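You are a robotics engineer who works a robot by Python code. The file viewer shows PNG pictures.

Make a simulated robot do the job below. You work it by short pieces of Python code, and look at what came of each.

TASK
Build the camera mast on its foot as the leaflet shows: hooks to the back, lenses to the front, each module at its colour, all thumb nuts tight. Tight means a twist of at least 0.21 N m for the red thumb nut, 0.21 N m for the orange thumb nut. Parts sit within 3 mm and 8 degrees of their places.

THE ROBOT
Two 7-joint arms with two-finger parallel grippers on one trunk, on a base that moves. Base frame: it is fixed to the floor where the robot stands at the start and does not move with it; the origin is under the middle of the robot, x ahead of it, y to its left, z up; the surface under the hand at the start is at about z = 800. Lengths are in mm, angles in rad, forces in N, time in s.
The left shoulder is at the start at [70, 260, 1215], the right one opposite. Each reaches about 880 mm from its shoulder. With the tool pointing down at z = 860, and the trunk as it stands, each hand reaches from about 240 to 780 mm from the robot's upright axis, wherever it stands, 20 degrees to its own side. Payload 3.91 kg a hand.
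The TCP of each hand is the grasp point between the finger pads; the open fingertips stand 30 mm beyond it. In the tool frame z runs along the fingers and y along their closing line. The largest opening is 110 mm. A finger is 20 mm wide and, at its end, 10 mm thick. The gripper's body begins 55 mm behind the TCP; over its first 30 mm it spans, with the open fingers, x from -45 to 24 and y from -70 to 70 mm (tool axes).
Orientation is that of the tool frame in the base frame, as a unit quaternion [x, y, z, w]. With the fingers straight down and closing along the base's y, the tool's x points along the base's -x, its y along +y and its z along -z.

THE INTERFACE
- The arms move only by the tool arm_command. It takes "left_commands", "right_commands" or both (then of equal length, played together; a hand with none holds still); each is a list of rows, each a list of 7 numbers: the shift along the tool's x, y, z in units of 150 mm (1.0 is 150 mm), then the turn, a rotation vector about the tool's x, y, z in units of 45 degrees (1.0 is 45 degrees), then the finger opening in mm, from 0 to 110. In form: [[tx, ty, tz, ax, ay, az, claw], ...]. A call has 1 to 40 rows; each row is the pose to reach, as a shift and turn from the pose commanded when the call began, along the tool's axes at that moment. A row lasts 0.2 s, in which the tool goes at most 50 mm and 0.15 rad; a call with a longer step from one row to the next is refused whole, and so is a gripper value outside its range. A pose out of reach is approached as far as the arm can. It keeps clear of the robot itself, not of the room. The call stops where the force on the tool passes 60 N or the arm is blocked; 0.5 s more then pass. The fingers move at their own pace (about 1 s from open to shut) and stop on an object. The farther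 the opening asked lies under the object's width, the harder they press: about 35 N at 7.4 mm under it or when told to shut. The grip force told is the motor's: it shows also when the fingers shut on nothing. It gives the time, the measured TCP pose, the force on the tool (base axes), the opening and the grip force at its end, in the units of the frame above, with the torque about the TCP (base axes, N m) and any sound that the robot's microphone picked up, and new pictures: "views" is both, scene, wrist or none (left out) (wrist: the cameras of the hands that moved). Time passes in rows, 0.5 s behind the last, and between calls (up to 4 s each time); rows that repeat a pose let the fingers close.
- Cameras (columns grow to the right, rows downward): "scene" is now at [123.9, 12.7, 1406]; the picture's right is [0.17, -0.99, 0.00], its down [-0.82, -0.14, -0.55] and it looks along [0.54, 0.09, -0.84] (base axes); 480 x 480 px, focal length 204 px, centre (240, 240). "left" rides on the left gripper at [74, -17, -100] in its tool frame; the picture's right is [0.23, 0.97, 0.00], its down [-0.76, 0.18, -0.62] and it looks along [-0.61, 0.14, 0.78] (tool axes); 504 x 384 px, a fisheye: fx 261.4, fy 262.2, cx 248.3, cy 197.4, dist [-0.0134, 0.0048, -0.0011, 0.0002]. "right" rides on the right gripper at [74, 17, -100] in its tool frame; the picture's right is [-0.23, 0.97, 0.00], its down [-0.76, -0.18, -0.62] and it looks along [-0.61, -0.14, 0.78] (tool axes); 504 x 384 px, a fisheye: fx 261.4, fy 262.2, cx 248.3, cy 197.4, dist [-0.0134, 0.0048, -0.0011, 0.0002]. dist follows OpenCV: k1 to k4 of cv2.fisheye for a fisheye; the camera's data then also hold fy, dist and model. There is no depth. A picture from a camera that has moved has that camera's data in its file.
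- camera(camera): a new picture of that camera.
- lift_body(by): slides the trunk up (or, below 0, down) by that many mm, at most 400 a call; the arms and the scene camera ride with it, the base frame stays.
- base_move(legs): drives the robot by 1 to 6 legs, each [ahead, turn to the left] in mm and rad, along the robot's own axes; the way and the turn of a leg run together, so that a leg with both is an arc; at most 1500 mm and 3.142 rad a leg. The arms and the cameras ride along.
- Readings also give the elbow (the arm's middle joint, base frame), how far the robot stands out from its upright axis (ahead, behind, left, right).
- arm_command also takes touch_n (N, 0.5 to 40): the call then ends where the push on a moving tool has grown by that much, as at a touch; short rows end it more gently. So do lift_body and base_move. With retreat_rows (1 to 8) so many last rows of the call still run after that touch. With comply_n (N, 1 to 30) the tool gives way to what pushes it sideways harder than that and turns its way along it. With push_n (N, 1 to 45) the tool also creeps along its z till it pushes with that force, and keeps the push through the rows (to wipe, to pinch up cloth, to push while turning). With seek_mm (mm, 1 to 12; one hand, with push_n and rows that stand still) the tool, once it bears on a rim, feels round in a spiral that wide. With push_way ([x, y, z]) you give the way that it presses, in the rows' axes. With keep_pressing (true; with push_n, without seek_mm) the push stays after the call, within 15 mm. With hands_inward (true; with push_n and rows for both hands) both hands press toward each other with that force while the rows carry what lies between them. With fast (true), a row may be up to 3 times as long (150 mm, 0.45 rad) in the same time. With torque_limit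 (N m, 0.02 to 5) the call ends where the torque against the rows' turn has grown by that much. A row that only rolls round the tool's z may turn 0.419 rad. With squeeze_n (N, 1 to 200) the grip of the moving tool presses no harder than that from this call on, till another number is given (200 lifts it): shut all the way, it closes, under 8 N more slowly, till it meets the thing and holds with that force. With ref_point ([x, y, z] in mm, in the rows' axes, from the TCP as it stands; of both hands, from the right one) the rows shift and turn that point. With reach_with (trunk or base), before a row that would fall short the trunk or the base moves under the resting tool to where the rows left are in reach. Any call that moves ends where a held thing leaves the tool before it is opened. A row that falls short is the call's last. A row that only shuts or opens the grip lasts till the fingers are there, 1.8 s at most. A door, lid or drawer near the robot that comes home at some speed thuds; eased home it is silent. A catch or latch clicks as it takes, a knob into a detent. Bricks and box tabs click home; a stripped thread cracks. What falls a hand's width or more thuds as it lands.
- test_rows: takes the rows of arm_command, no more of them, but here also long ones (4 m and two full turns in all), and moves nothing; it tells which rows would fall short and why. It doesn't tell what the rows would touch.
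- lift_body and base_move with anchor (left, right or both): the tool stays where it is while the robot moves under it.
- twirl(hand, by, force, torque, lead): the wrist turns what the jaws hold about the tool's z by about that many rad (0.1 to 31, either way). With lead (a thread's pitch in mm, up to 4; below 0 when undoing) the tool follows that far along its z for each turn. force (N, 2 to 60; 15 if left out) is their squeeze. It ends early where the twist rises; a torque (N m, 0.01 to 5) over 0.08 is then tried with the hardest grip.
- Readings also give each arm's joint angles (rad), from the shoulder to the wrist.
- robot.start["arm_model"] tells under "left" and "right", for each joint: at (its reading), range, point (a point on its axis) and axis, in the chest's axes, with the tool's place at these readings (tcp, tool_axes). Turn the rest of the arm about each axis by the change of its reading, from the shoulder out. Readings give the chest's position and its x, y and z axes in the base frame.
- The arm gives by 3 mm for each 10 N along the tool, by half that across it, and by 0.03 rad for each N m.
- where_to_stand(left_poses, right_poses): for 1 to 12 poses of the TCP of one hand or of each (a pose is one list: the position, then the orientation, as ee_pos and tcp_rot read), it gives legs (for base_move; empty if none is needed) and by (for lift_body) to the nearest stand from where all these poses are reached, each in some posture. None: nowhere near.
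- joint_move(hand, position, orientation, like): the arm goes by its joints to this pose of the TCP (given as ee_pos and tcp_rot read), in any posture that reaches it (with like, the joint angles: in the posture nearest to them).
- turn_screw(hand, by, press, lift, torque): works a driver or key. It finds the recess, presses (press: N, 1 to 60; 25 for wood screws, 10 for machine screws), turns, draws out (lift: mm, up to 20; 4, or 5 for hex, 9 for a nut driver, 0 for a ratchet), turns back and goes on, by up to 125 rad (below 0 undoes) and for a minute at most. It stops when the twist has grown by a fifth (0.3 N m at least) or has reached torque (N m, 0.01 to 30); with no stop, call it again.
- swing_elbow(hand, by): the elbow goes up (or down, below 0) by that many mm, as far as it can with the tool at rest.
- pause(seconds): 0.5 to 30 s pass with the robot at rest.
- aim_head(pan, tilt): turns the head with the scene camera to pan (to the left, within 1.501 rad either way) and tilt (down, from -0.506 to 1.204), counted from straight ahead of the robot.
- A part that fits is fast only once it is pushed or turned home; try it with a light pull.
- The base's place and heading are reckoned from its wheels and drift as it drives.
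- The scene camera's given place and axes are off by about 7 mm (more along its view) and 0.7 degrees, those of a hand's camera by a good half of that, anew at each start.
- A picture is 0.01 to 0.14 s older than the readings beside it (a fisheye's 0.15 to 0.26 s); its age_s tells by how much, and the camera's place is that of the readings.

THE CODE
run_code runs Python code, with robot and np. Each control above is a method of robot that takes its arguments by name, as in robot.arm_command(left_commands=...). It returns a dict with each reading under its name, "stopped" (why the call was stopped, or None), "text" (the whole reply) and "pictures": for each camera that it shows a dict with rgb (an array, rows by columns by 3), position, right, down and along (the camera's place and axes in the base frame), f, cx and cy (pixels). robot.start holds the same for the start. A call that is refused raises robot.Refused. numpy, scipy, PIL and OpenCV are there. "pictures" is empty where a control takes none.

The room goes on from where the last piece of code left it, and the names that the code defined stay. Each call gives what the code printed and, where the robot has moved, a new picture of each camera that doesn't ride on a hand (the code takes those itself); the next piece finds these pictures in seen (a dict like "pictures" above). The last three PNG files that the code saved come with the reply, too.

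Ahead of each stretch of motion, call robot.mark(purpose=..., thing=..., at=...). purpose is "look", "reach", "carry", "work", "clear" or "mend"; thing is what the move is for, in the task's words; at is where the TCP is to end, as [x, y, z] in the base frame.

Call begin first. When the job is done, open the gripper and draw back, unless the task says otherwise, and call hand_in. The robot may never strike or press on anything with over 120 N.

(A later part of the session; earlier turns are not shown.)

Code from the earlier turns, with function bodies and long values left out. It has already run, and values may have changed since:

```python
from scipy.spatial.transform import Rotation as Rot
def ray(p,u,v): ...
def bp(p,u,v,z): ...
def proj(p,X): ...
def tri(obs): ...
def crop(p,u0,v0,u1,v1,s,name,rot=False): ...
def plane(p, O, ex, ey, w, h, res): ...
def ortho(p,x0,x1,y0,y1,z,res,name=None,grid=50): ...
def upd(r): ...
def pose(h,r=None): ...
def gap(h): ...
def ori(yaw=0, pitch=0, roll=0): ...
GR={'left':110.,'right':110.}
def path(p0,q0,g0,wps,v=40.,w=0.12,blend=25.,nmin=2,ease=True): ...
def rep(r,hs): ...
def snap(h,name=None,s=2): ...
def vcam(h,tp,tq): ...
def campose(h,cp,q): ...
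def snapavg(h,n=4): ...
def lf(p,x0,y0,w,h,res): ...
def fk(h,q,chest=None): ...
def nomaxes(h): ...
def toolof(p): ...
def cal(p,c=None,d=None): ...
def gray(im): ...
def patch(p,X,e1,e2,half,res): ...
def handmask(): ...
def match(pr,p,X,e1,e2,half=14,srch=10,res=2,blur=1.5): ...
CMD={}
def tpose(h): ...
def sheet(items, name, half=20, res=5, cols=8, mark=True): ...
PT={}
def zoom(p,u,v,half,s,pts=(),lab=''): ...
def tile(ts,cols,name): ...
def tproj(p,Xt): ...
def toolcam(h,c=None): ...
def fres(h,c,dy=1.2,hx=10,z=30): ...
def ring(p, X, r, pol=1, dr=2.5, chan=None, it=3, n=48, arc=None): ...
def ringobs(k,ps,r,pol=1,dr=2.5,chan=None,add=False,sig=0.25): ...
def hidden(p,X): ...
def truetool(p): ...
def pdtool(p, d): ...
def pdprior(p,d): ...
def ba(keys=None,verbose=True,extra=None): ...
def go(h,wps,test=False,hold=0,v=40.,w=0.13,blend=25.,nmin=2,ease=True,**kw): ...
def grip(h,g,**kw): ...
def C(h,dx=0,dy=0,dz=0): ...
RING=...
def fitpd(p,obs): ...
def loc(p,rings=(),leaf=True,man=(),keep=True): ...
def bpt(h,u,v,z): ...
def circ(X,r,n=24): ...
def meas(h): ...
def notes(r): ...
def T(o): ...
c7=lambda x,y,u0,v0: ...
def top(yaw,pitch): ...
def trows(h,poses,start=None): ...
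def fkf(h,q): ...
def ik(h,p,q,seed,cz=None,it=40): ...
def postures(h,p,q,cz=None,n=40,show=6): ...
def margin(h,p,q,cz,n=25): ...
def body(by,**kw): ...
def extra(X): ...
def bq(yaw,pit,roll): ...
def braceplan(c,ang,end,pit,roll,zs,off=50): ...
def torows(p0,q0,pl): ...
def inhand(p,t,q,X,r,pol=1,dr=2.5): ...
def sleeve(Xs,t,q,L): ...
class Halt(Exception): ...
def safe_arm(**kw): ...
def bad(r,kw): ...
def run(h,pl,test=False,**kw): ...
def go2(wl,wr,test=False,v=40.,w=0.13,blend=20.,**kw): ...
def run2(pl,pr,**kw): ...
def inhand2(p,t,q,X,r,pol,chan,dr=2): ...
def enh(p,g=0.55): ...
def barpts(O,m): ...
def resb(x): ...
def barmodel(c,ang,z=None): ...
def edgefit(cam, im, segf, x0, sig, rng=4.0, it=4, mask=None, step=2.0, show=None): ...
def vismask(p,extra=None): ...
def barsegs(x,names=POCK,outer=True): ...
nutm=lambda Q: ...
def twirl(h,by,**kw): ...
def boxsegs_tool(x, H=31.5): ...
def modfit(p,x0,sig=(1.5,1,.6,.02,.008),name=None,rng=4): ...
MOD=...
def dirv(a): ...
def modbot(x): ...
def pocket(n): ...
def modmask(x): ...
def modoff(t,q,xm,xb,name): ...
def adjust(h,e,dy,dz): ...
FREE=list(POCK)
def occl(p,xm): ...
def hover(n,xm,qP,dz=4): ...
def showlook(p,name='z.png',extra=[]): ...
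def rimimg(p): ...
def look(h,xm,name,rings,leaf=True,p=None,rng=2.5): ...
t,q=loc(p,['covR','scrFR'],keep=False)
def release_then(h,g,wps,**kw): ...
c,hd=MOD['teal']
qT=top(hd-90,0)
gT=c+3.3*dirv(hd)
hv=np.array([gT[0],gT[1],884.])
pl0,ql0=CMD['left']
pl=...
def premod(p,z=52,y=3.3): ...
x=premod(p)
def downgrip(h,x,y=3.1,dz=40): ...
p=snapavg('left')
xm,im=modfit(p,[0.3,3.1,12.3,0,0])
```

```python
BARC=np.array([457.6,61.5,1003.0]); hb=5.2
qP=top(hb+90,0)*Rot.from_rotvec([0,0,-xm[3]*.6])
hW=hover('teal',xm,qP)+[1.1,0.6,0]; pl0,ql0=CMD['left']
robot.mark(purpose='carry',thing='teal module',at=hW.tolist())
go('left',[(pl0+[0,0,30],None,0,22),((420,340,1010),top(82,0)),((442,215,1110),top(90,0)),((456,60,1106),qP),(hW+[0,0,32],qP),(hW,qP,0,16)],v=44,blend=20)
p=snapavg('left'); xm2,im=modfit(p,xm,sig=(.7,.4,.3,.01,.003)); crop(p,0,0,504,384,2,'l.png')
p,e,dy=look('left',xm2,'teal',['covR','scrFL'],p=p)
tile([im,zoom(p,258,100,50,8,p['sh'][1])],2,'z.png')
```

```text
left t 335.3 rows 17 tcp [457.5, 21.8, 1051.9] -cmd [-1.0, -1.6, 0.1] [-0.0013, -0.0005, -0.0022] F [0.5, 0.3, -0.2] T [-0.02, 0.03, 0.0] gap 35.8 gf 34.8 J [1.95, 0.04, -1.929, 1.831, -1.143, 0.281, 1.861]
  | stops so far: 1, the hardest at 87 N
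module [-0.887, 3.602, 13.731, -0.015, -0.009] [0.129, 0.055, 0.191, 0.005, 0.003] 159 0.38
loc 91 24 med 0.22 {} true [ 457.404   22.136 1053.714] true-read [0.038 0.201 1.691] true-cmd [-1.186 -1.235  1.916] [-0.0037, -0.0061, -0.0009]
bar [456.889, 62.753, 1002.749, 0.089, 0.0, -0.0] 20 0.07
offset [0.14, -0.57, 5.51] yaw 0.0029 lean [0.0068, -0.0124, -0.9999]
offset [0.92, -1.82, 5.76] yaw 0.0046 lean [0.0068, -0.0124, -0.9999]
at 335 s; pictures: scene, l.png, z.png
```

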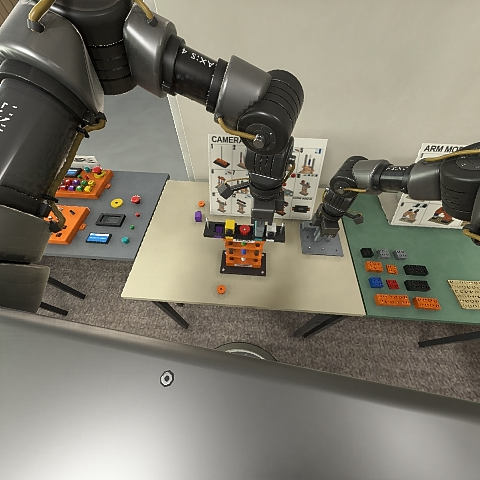

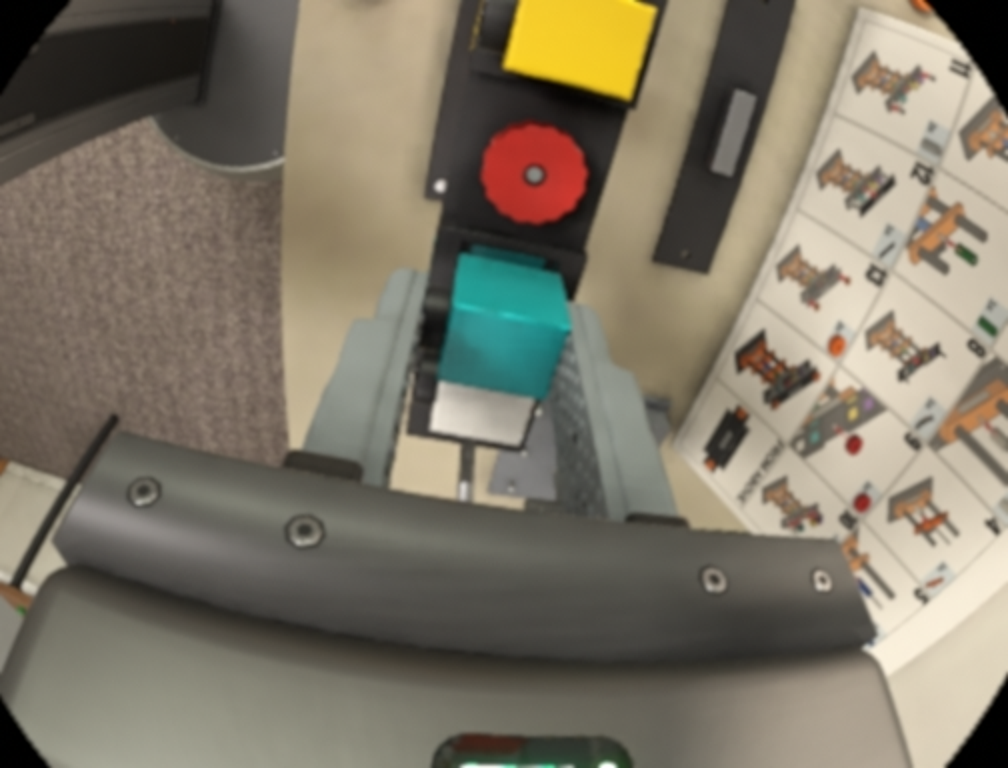

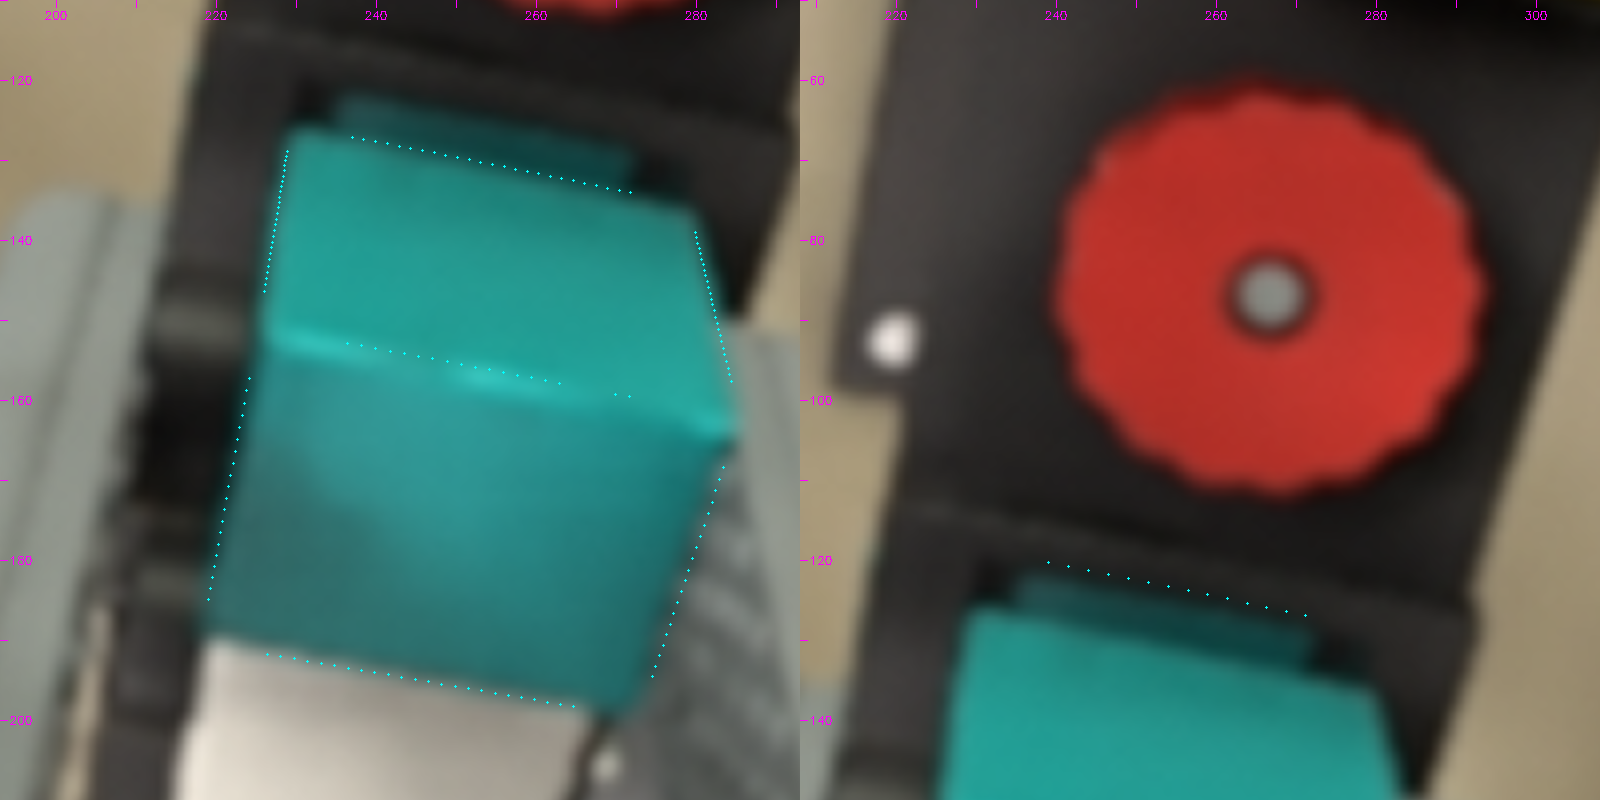

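```python
PT['nutc']=np.array([457.69,60.93,1010.]); RING['nutc']=(2.1,-1,1.2)
p,e,dy=look('left',xm2,'teal',['covR','scrFR','nutc'],p=p)
print(ring(p,[457.3,61.2,1011],14,-1,2,chan=[1,-.5,-.5]))
tile([zoom(p,258,120,40,10,p['sh'][1])],1,'z.png')
```

```text
loc 91 26 med 0.19 {'scrFR': 0.7, 'nutc': 0.0} true [ 457.008   22.256 1054.07 ] true-read [-0.359  0.322  2.047] true-cmd [-1.582 -1.115  2.272] [-0.0031, -0.0061, -0.001]
bar [457.189, 62.842, 1002.805, 0.088, 0.0, -0.0] 16 0.09
offset [-0.26, -0.42, 5.87] yaw 0.0028 lean [0.0068, -0.0118, -0.9999]
offset [0.28, -1.75, 6.06] yaw 0.0058 lean [0.0068, -0.0118, -0.9999]
(array([ 457.507,   61.173, 1011.   ]), np.float64(14.246026527878646), 0.20879310496844194)
at 335 s; pictures: z.png
```

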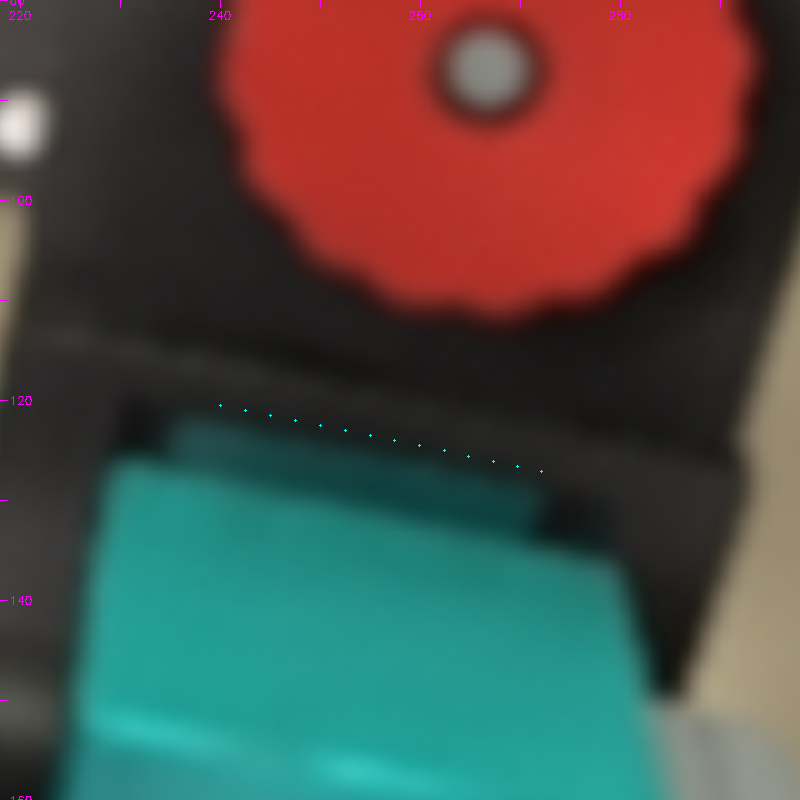

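```python
adjust('left',np.array([-0.1,-0.7,0]),0.0,-3.2)
p,e,dy=look('left',xm2,'teal',['covR','scrFR','nutc'])
tile([zoom(p,258,130,40,10)],1,'z.png')
```

```text
left t 336.2 rows 3 tcp [458.1, 23.7, 1048.9] -cmd [-0.6, -0.4, 0.3] [-0.0012, -0.0007, -0.0023] F [-0.1, -1.0, -0.4] T [0.0, -0.01, 0.03] gap 35.8 gf 35.2 J [1.944, 0.042, -1.932, 1.831, -1.143, 0.274, 1.857]
  | stops so far: 1, the hardest at 87 N
loc 92 25 med 0.17 {'nutc': 0.0} true [ 457.802   22.785 1050.117] true-read [ 0.703 -0.426 -0.231] true-cmd [-0.888 -1.286  1.519] [-0.0025, -0.0018, -0.0017]
bar [457.576, 61.498, 1002.998, 0.09, 0.0, 0.0] 2 0.11
offset [0.34, 0.13, 1.9] yaw 0.0021 lean [0.0024, -0.0111, -0.9999]
offset [0.37, 0.14, 1.9] yaw 0.0024 lean [0.0024, -0.0111, -0.9999]
at 336 s; pictures: scene, z.png
```

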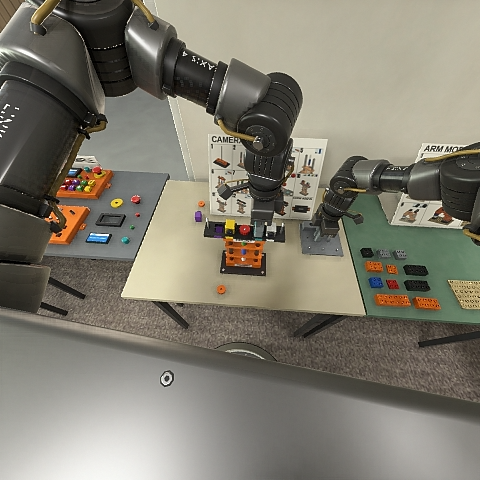

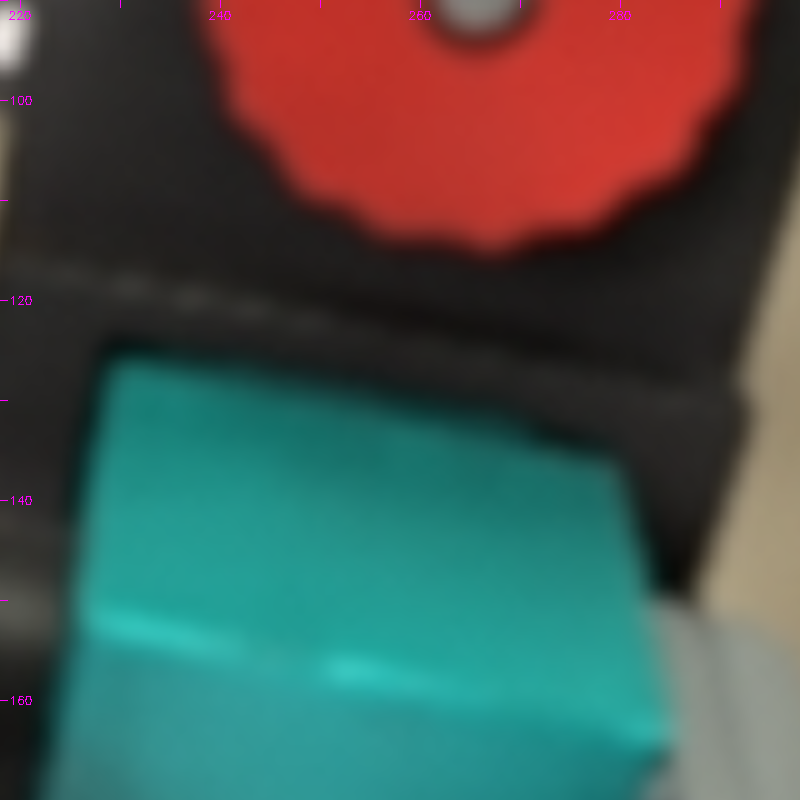

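```python
pl0,ql0=CMD['left']
r=run('left',[(pl0+[-0.3,0,-d],ql0,0) for d in (2.5,5,7.5,9.5,11.5,13)],touch_n=5)
p=snapavg('left'); t,q=loc(p,['covR','scrFR','nutc'],keep=False); print('bottom',t+q.apply(modbot(xm2)),pocket('teal'))
tile([zoom(p,258,130,50,8)],1,'z.png')
```

```text
left t 337.4 rows 6 tcp [458.3, 23.8, 1046.0] -cmd [-0.1, -0.3, 0.1] [-0.0029, -0.001, -0.0019] F [0.4, -0.5, 0.4] T [-0.03, 0.0, 0.01] gap 35.8 gf 35.0 J [1.937, 0.042, -1.932, 1.829, -1.143, 0.267, 1.857]
  | stops so far: 1, the hardest at 87 N
  | stopped in row 4 (left hand): the force on the tool changed by as much as was asked; the commanded pose now lies on the row's line, as far along as the tool got
loc 93 26 med 0.2 {'scrFR': 0.4, 'nutc': 0.1} true [ 458.042   22.82  1046.089] true-read [ 0.548 -1.272 -0.671] true-cmd [-0.348 -1.251  0.179] [-0.0032, -0.002, -0.0013]
bottom [ 461.815   21.803 1000.869] [ 461.225   21.665 1003.   ]
at 337 s; pictures: scene, z.png
```

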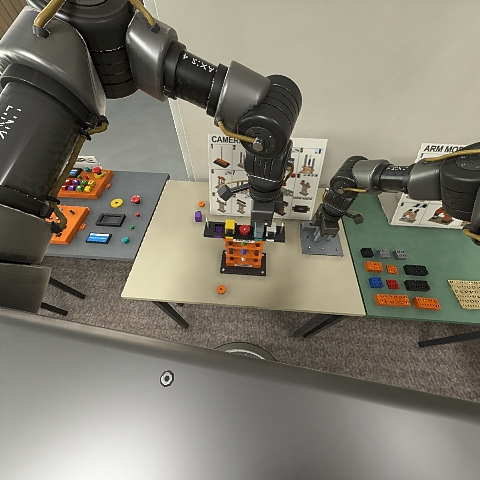

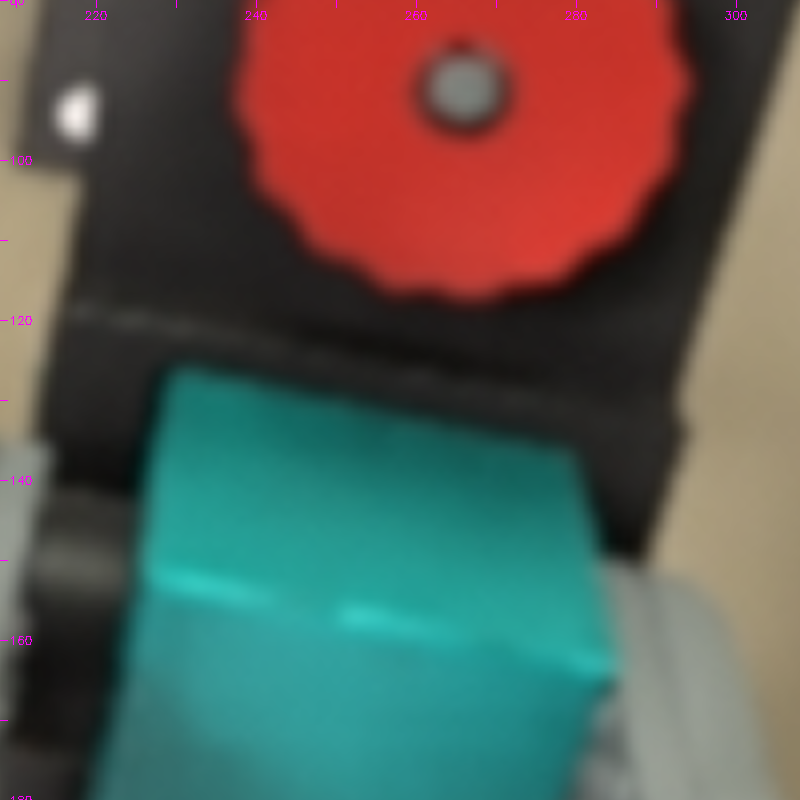

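```python
robot.mark(purpose='work',thing='teal module',at=C('left',0,0,-6).tolist())
pl0,ql0=CMD['left']
r=run('left',[(pl0,ql0,0)]*2,push_n=6,seek_mm=2); CMD['left']=meas('left')
p=snapavg('left'); t,q=loc(p,['covR','nutc'],keep=False); print('bottom',t+q.apply(modbot(xm2)),pocket('teal'))
tile([zoom(p,258,130,50,8)],1,'z.png')
```

```text
left t 340.4 rows 2 tcp [458.1, 23.2, 1040.1] -cmd [-0.1, -0.3, 0.1] [-0.0037, 0.0007, -0.0023] F [-0.9, -0.7, 0.7] T [-0.02, 0.0, 0.01] gap 35.8 gf 35.2 J [1.923, 0.038, -1.937, 1.826, -1.141, 0.255, 1.855]
  | the left tool went since the first touch: [0.2, -0.4, -5.8]
  | stops so far: 1, the hardest at 87 N
  | stopped in row 2 (left hand): it sank and bears again, or is held from two sides; the commanded pose is now the measured one
loc 94 25 med 0.21 {'nutc': 0.0} true [ 458.025   22.595 1041.242] true-read [ 0.452 -0.381 -0.743] true-cmd [-0.066 -0.62   1.167] [-0.0005, -0.001, 0.0015]
bottom [461.721  21.531 996.017] [ 461.225   21.665 1003.   ]
at 340 s; pictures: scene, z.png
```

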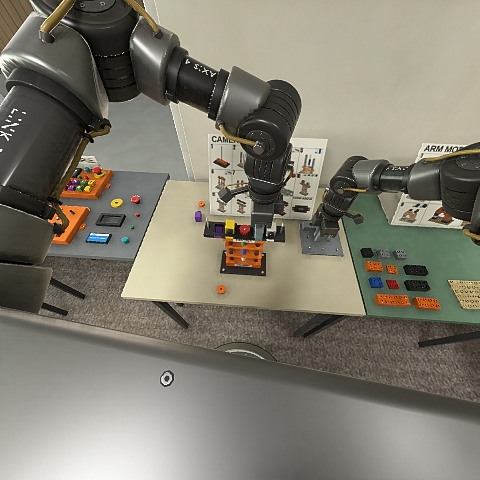

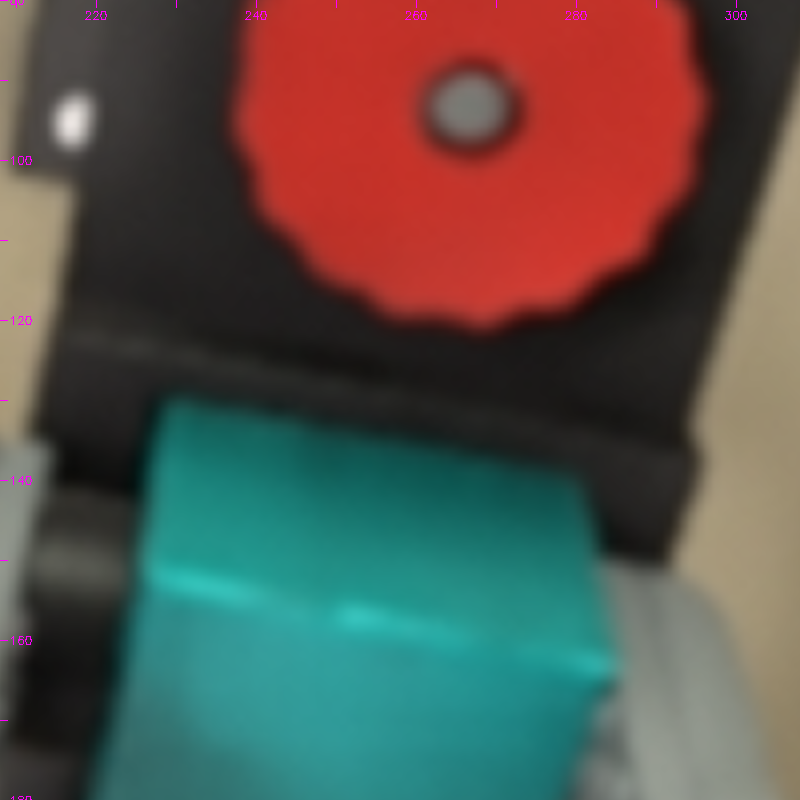

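```python
FREE.remove('teal')
c,hd=MOD['purple']; qT=top(hd+90,0); gT=c+3.3*dirv(hd); hv=np.array([gT[0],gT[1],884.])
pl0,ql0=CMD['left']
robot.mark(purpose='reach',thing='purple module',at=hv.tolist())
pl=release_then('left',47,[(pl0+[0,0,35],None,47,25),(pl0+[12,15,55],None,47),((560,200,1075),top(98,0),52),((622,272,960),qT,54),(hv,qT,54)],v=44,blend=20)
run('left',pl)
p=snapavg('left'); crop(p,0,0,504,384,2,'l.png')
x=premod(p,y=-3.3)
```

```text
left t 344.2 rows 16 tcp [631.4, 278.0, 883.5] -cmd [0.8, 0.8, -0.5] [0.0015, -0.0012, -0.001] F [-0.6, 0.5, 0.2] T [0.01, -0.02, -0.04] gap 54.7 gf 0.0 J [1.583, 0.347, -2.18, 1.091, -1.025, 0.274, 1.016]
  | stops so far: 1, the hardest at 87 N
[-1.439 -2.813 56.054  0.001 -0.001] [0.178 0.063 0.408 0.007 0.003] 167 0.22
at 344 s; pictures: scene, l.png, z.png
```

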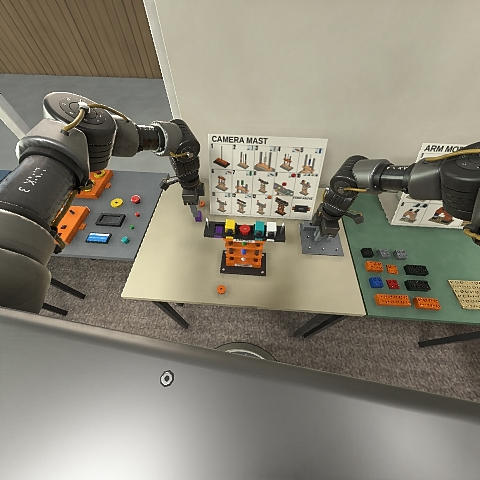

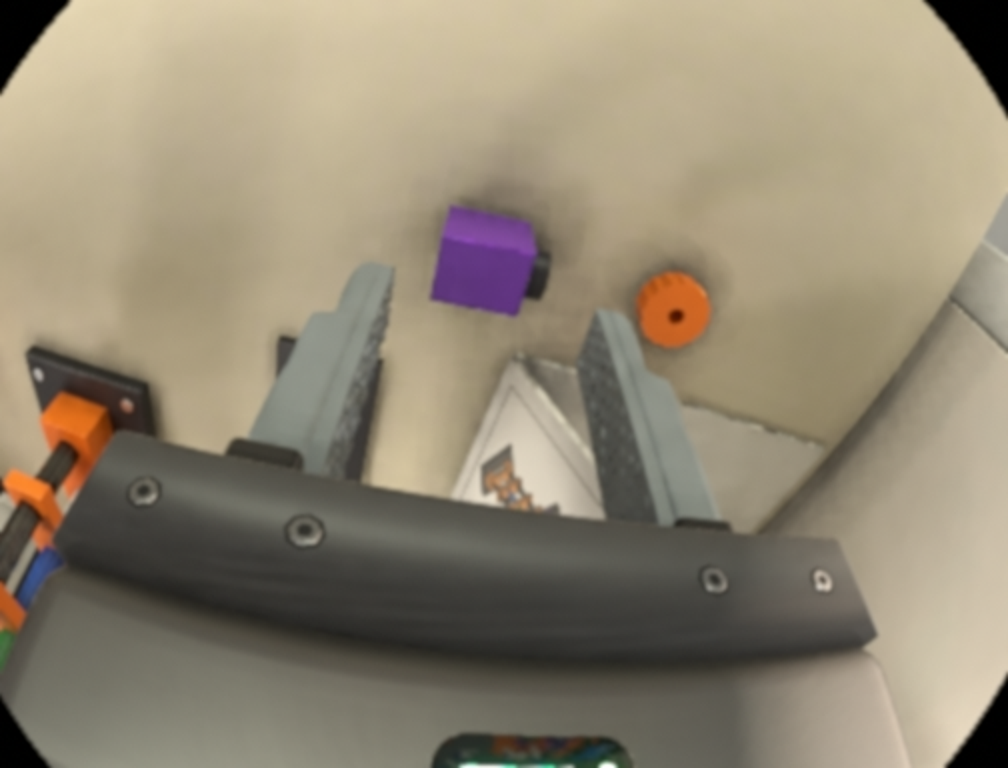

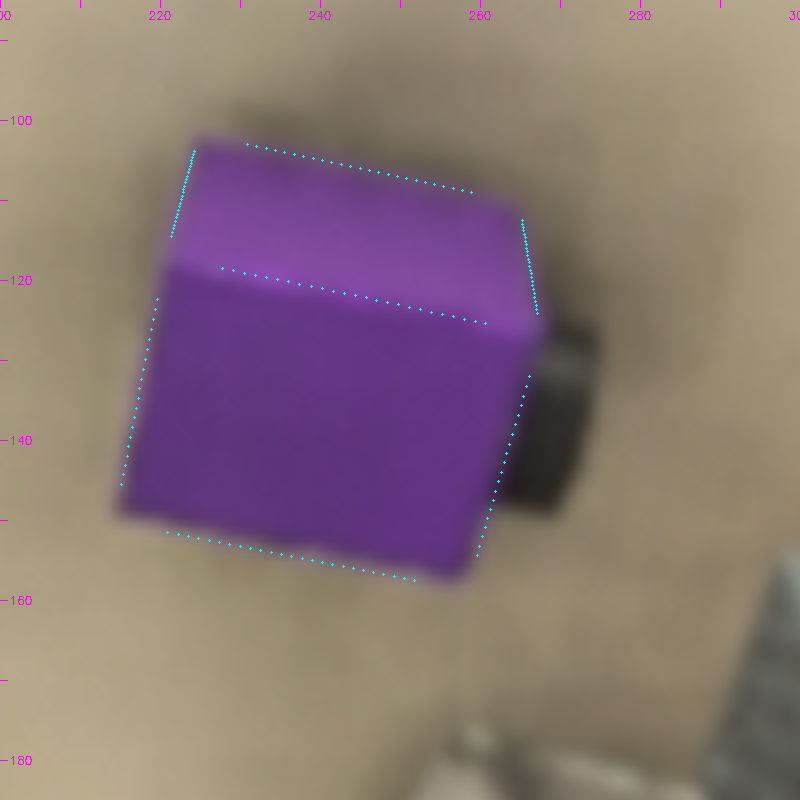

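```python
x[0]=0.0
robot.mark(purpose='reach',thing='purple module',at=[gT[0],gT[1],844])
downgrip('left',x,y=-3.1,dz=40)
p=snapavg('left'); xm,im=modfit(p,[0.3,-3.1,12.3,0,0],sig=(1.5,.5,.4,.015,.004)); tile([im],1,'z.png')
qP=top(hb-90,0); hW=hover('purple',xm,qP); pl0,ql0=CMD['left']
wl=[(pl0+[0,0,30],None,0,22),((590,280,990),top(60,0)),((525,235,1085),top(-10,0)),((465,145,1104),top(-70,0)),(hW+[0,0,45],qP),(hW,qP,0,16)]
go('left',wl,v=44,w=0.14,blend=20,test=True); print(hW)
```

```text
left t 346.7 rows 6 tcp [632.1, 278.1, 844.6] -cmd [1.3, 0.9, 0.6] [0.0016, 0.0015, 0.0011] F [0.1, 0.1, 0.6] T [0.01, -0.03, -0.03] gap 36.1 gf 34.9 J [1.501, 0.314, -2.192, 0.991, -0.981, 0.276, 0.983]
  | stops so far: 1, the hardest at 87 N
module [-1.199, -3.274, 12.707, -0.014, 0.004] [0.145, 0.063, 0.26, 0.006, 0.003] 163 0.44
30 every row is in reach
[ 447.911  131.839 1051.207]
at 347 s; pictures: scene, z.png
```

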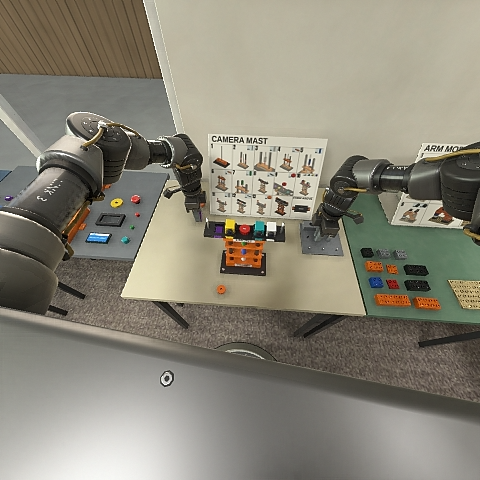

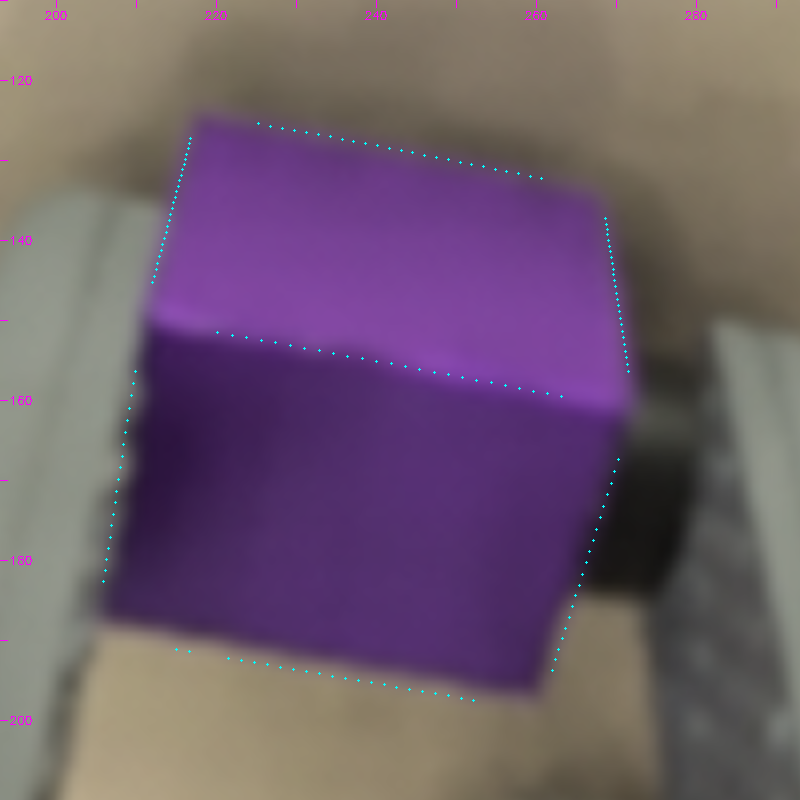

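```python
robot.mark(purpose='carry',thing='purple module',at=hW.tolist())
go('left',wl,v=44,w=0.14,blend=20)
p=snapavg('left'); xm2,im=modfit(p,xm,sig=(.7,.4,.3,.01,.003)); crop(p,0,0,504,384,2,'l.png')
p,e,dy=look('left',xm2,'purple',['covR','covL','nutc','or1','or2'],p=p)
tile([im,zoom(p,258,100,50,8,p['sh'][1])],2,'z.png')
```

```text
left t 353.0 rows 30 tcp [447.7, 131.5, 1051.4] -cmd [-0.2, -0.4, 0.2] [-0.0, 0.0003, 0.0058] F [-0.4, -0.2, -0.4] T [-0.02, 0.01, -0.01] gap 36.1 gf 34.3 J [2.063, 0.274, -2.117, 2.077, -1.002, 0.232, -1.307]
  | stops so far: 1, the hardest at 87 N
module [-1.179, -3.214, 13.7, -0.032, 0.001] [0.121, 0.05, 0.196, 0.005, 0.002] 167 0.36
loc 97 3 med 0.23 {'nutc': 0.1, 'or1': 1.1, 'or2': 0.2} true [ 448.526  130.325 1053.919] true-read [ 0.581 -0.792  0.943] true-cmd [ 0.616 -1.515  2.713] [0.0025, -0.0011, 0.0065]
bar [456.871, 61.428, 1002.979, 0.099, -0.0, 0.0] 20 0.05
offset [0.58, -1.3, 5.73] yaw 0.0385 lean [0.0011, 0.002, -1.0]
offset [1.88, -1.17, 5.75] yaw 0.0306 lean [0.0011, 0.002, -1.0]
at 353 s; pictures: scene, l.png, z.png
```

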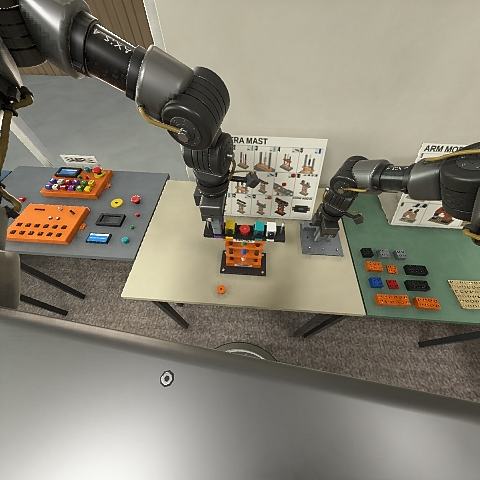

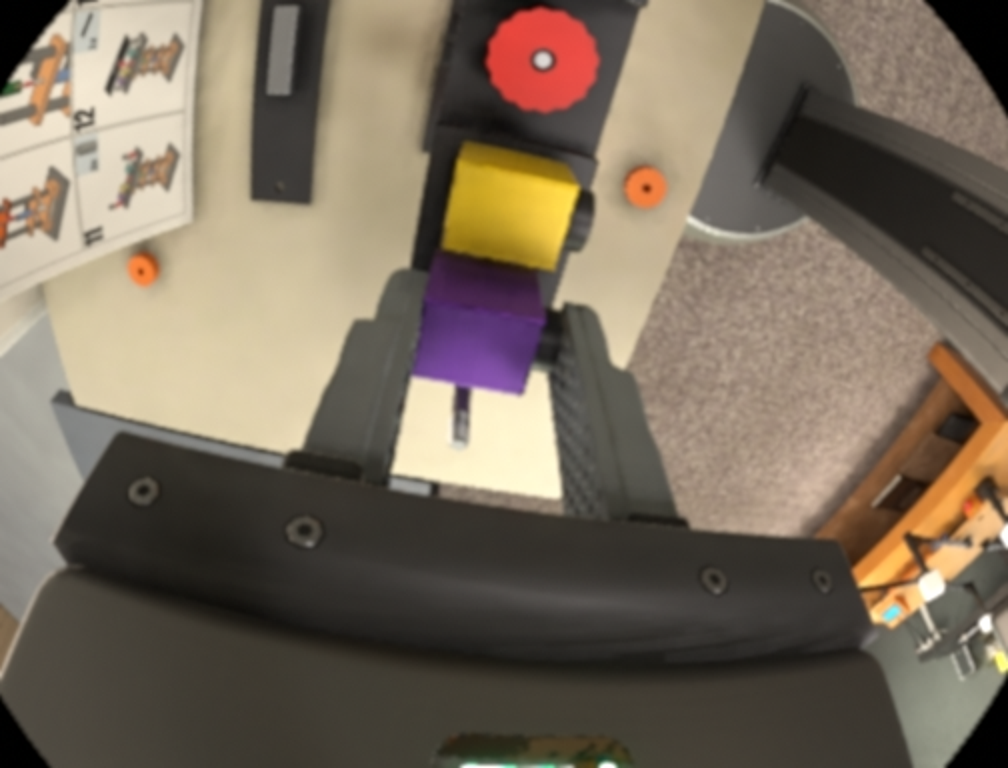

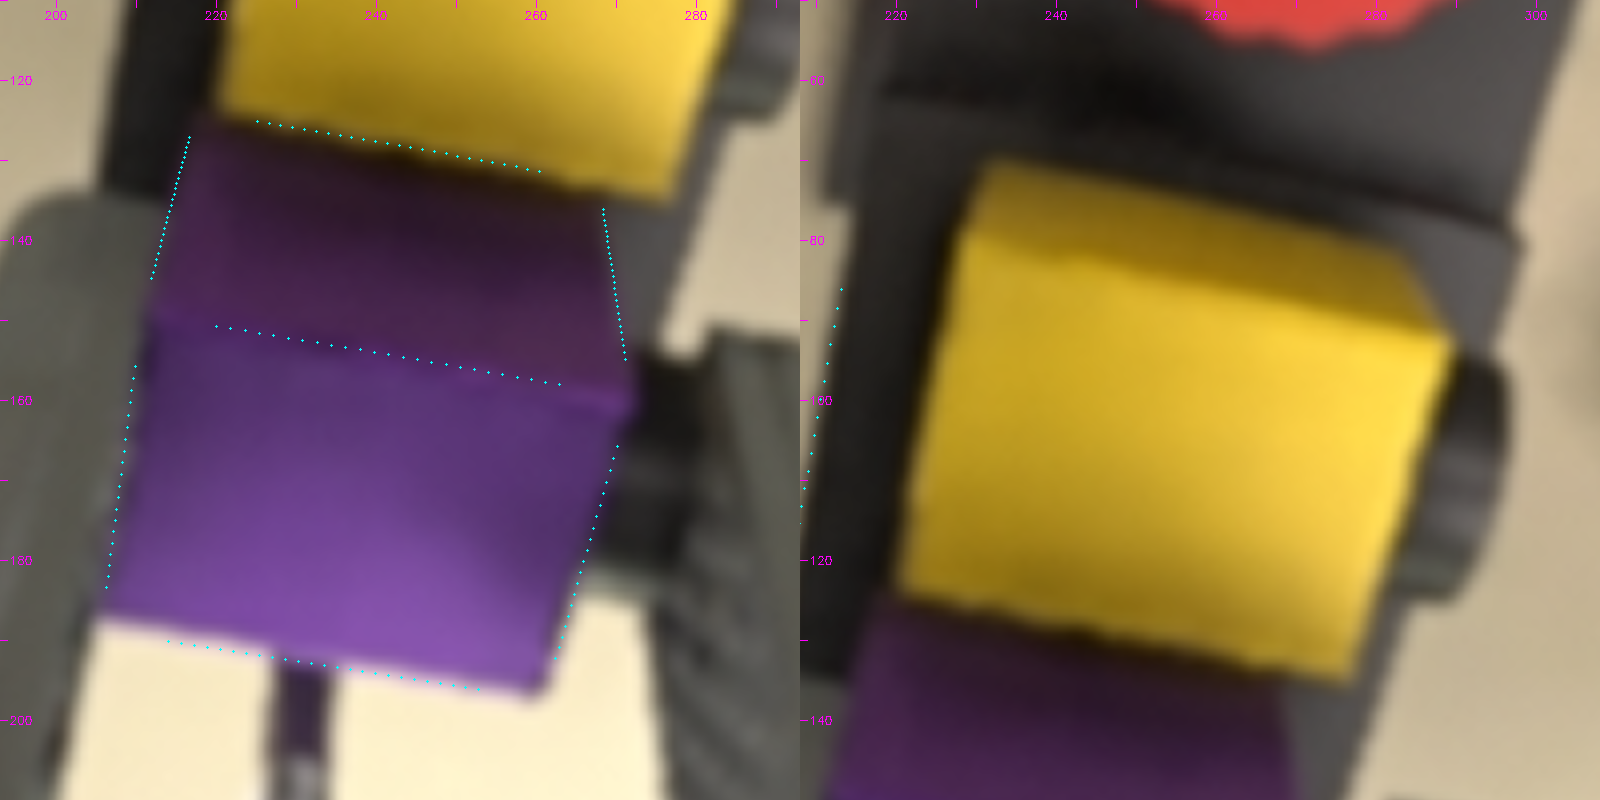

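```python
def topsegs(x): return boxsegs_tool(x)[:4]
def yref(p,z0,nm='z.png'):
    sh=[]; xy,sd,n,me=edgefit(toolcam('left'),p['rgb'],topsegs,[30,-3,z0,0,0],(3,3,1,.05,.002),show=sh,step=1.2,rng=5)
    print('yellow',xy.round(3),sd.round(3),n,me)
    sh2=[]; xp,sd,n,me=edgefit(toolcam('left'),p['rgb'],lambda x:boxsegs_tool(x)[[0,1,2,3,5,6]],xm,(1,.5,.4,.02,.002),show=sh2,step=1.2,rng=3)
    print('purple',xp.round(3),sd.round(3),n,me)
    tile([zoom(p,250,135,65,7,np.vstack([sh[1],sh2[1]]))],1,nm)
    tg=xy[:3]+Rot.from_euler('z',xy[3]).apply([-32,0,0]); print('target in tool',tg,'purple-target',xp[:3]-tg,'roll diff',xp[3]-xy[3])
    return xy,xp,tg
xy,xp,tg=yref(p,25.5)
t,q=truetool(p); print(t+q.apply(xy[:3]),pocket('yellow'))
```

```text
yellow [30.186 -2.157 27.539 -0.013  0.001] [0.115 0.059 0.314 0.006 0.002] 90 0.17
purple [-1.22  -3.159 13.974 -0.04   0.004] [0.148 0.054 0.218 0.006 0.002] 141 0.28
target in tool [-1.812 -1.755 27.539] purple-target [  0.592  -1.405 -13.565] roll diff -0.026965369146485237
[ 453.635  100.56  1026.311] [ 453.975  101.335 1003.   ]
at 353 s; pictures: z.png
```

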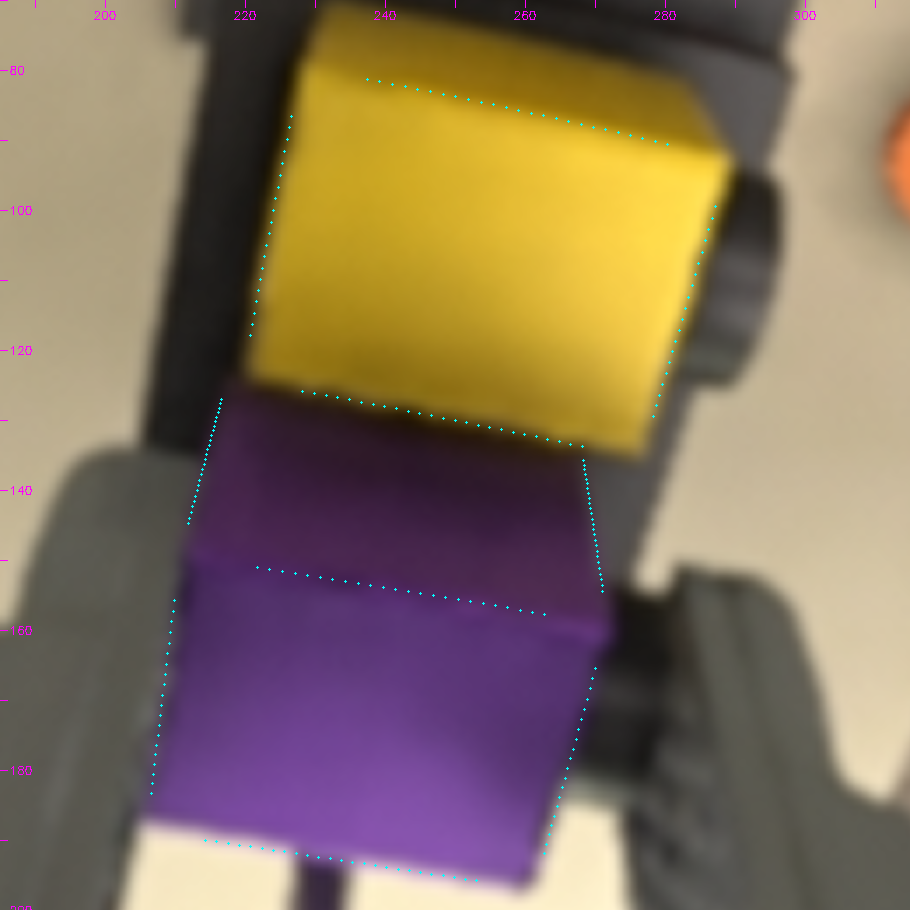

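```python
adjust('left',np.array([1.2,-0.9,0]),0.018,-3.2)
p=snapavg('left'); xy,xp,tg=yref(p,24)
p,e,dy=look('left',xm,'purple',['covL','nutc','or1','or2'],p=p)
```

```text
left t 353.8 rows 3 tcp [447.9, 133.0, 1049.0] -cmd [1.2, 0.2, 1.0] [0.0012, 0.0003, 0.0017] F [0.0, 0.5, -0.2] T [0.01, 0.0, -0.02] gap 36.1 gf 35.2 J [2.059, 0.276, -2.121, 2.079, -1.0, 0.225, -1.33]
  | stops so far: 1, the hardest at 87 N
yellow [30.941 -2.78  22.084 -0.032  0.   ] [0.109 0.06  0.303 0.006 0.002] 90 0.19
purple [-1.151 -3.17  13.653 -0.039  0.003] [0.159 0.061 0.251 0.007 0.002] 110 0.36
target in tool [-1.042 -1.749 22.084] purple-target [-0.109 -1.421 -8.431] roll diff -0.006279892255164191
loc 98 3 med 0.14 {'nutc': 0.2, 'or1': 0.1, 'or2': 0.0} true [ 448.48   131.363 1049.934] true-read [ 0.889 -1.79   0.079] true-cmd [ 1.77  -1.376  1.928] [0.001, 0.0013, 0.0096]
bar [457.186, 61.459, 1002.987, 0.098, -0.0, 0.0] 19 0.1
offset [0.52, -0.46, 2.72] yaw 0.0054 lean [-0.001, -0.003, -1.0]
offset [1.48, -0.37, 2.74] yaw -0.0023 lean [-0.001, -0.003, -1.0]
at 354 s; pictures: scene, z.png
```

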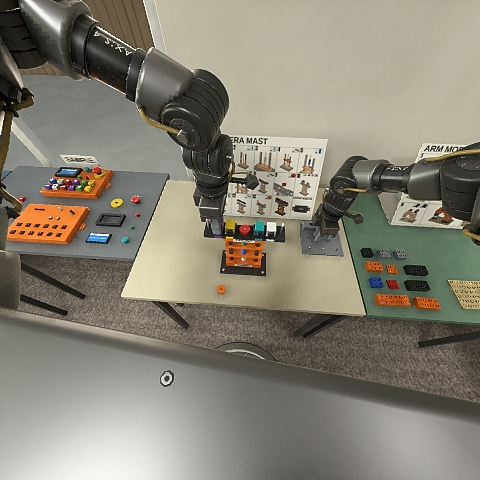

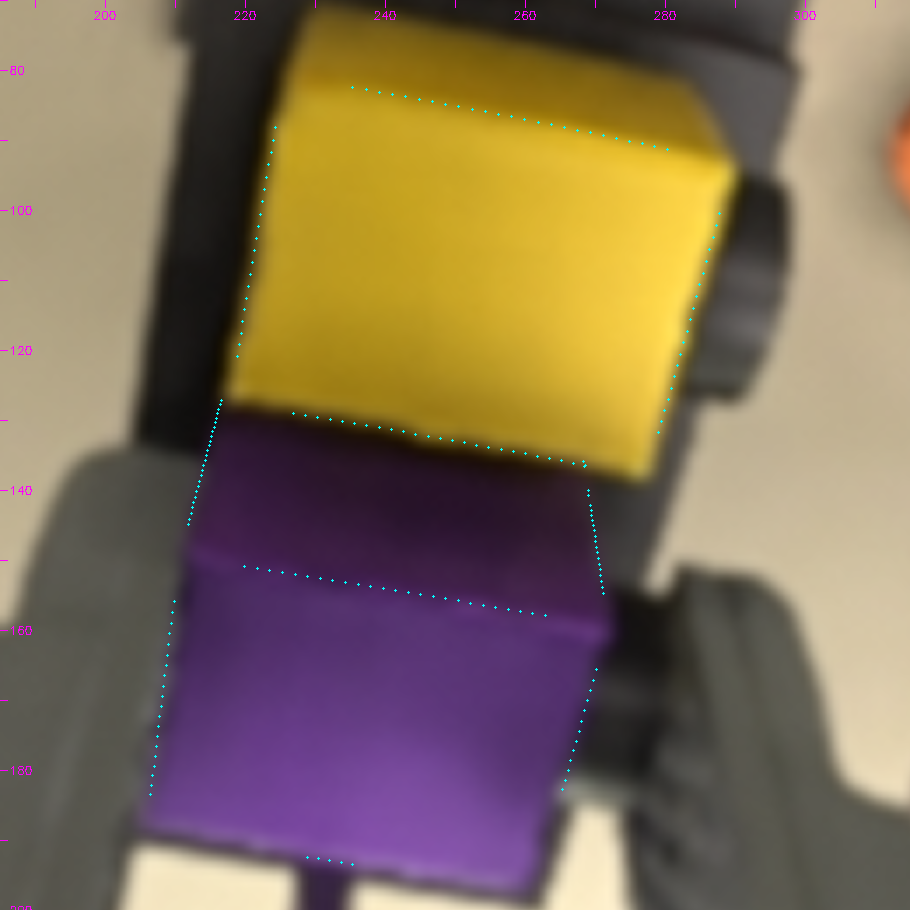

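```python
pl0,ql0=CMD['left']; s=np.array([-1.2,0.1,0])
r=run('left',[(pl0+s+[0,0,-d],ql0,0) for d in (0.3,1.5,4.5,7.5,9.5,11.5,13)],touch_n=5)
p=snapavg('left'); xy,xp,tg=yref(p,18)
t,q=loc(p,['covL','nutc','or1','or2'],keep=False); print('bottom',t+q.apply(modbot(xm)),pocket('purple'))
```

```text
left t 355.2 rows 7 tcp [446.8, 132.3, 1045.8] -cmd [1.3, -0.6, 0.5] [0.0001, -0.0018, 0.0028] F [1.5, 0.6, 0.6] T [0.03, -0.05, 0.03] gap 36.1 gf 35.2 J [2.054, 0.274, -2.119, 2.084, -1.0, 0.215, -1.325]
  | stops so far: 1, the hardest at 87 N
  | stopped in row 4 (left hand): the force on the tool changed by as much as was asked; the commanded pose now lies on the row's line, as far along as the tool got
yellow [31.288 -4.82  18.196 -0.033  0.001] [0.104 0.051 0.274 0.006 0.002] 90 0.15
purple [-0.468 -3.035 12.482 -0.032  0.003] [0.148 0.055 0.225 0.006 0.002] 134 0.37
target in tool [-0.695 -3.775 18.196] purple-target [ 0.226  0.74  -5.715] roll diff 0.0004845983205488888
loc 99 4 med 0.22 {'covL': 0.3, 'nutc': 0.2, 'or1': 0.2, 'or2': 0.2} true [ 446.771  131.423 1046.48 ] true-read [-0.817 -1.107  0.313] true-cmd [ 1.26  -1.416  1.099] [0.0014, 0.002, 0.0031]
bottom [ 449.868  132.803 1002.269] [ 451.074  133.204 1003.   ]
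at 355 s; pictures: scene, z.png
```

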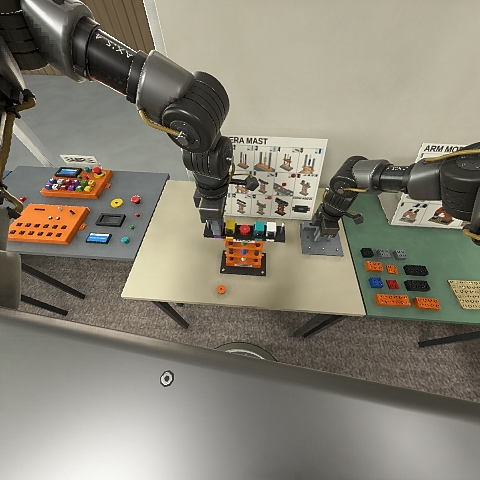

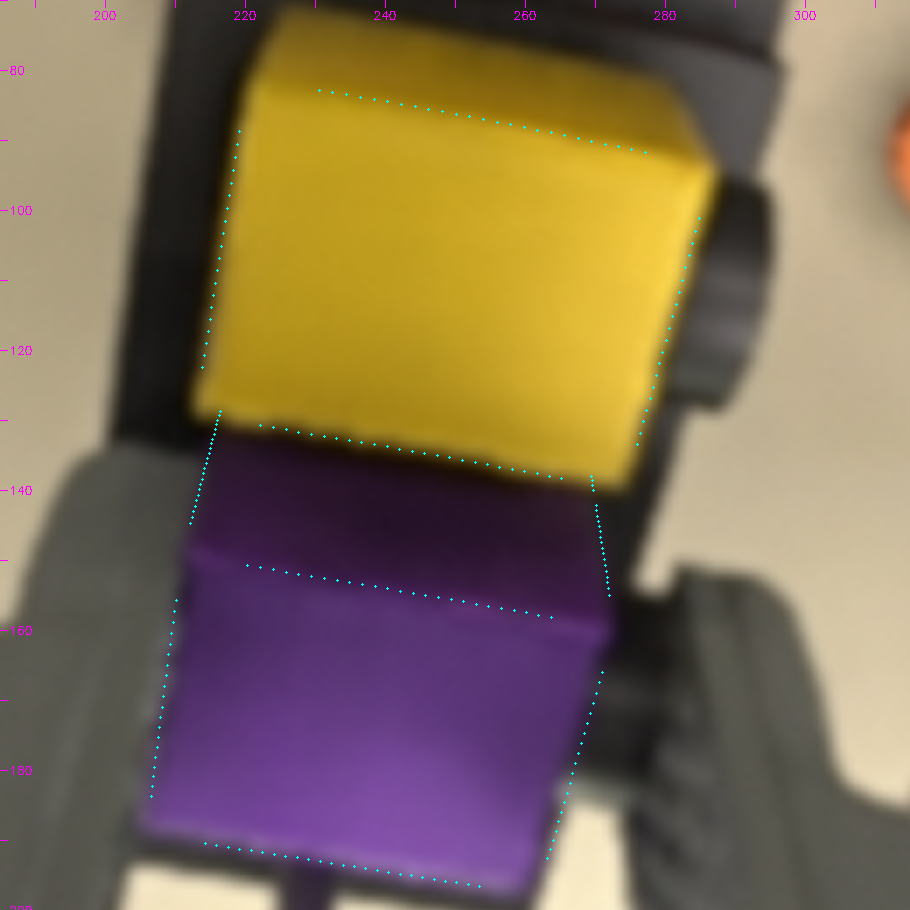

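```python
robot.mark(purpose='work',thing='purple module',at=C('left',0.7,0,-6).tolist())
pl0,ql0=CMD['left']
r=run('left',[(pl0,ql0,0)]*2,push_n=6,seek_mm=2); CMD['left']=meas('left')
p=snapavg('left'); xy,xp,tg=yref(p,13)
t,q=loc(p,['covL','nutc','or1','or2'],keep=False); print('bottom',t+q.apply(modbot(xm)),pocket('purple'))
```

```text
left t 358.9 rows 2 tcp [446.5, 132.5, 1040.4] -cmd [1.0, -0.6, 0.5] [0.0073, 0.0093, 0.0018] F [-0.5, 0.0, 0.7] T [0.04, 0.02, 0.02] gap 36.1 gf 34.9 J [2.039, 0.267, -2.122, 2.07, -1.005, 0.218, -1.333]
  | the left tool went since the first touch: [0.5, 0.2, -5.7]
  | stops so far: 1, the hardest at 87 N
  | stopped in row 2 (left hand): it sank and bears again, or is held from two sides; the commanded pose is now the measured one
yellow [31.564 -4.334 12.217 -0.039  0.   ] [0.097 0.048 0.245 0.006 0.002] 90 0.13
purple [-0.797 -3.102 12.937 -0.025  0.003] [0.162 0.06  0.245 0.006 0.002] 112 0.33
target in tool [-0.411 -3.076 12.217] purple-target [-0.386 -0.025  0.72 ] roll diff 0.013964882482812115
loc 100 3 med 0.11 {'nutc': 0.2, 'or1': 0.1, 'or2': 0.0} true [ 447.     131.64  1041.122] true-read [ 0.683 -1.732  0.143] true-cmd [ 0.543 -0.878  0.69 ] [0.0015, 0.0007, 0.0019]
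bottom [449.742 133.347 996.899] [ 451.074  133.204 1003.   ]
at 359 s; pictures: scene, z.png
```

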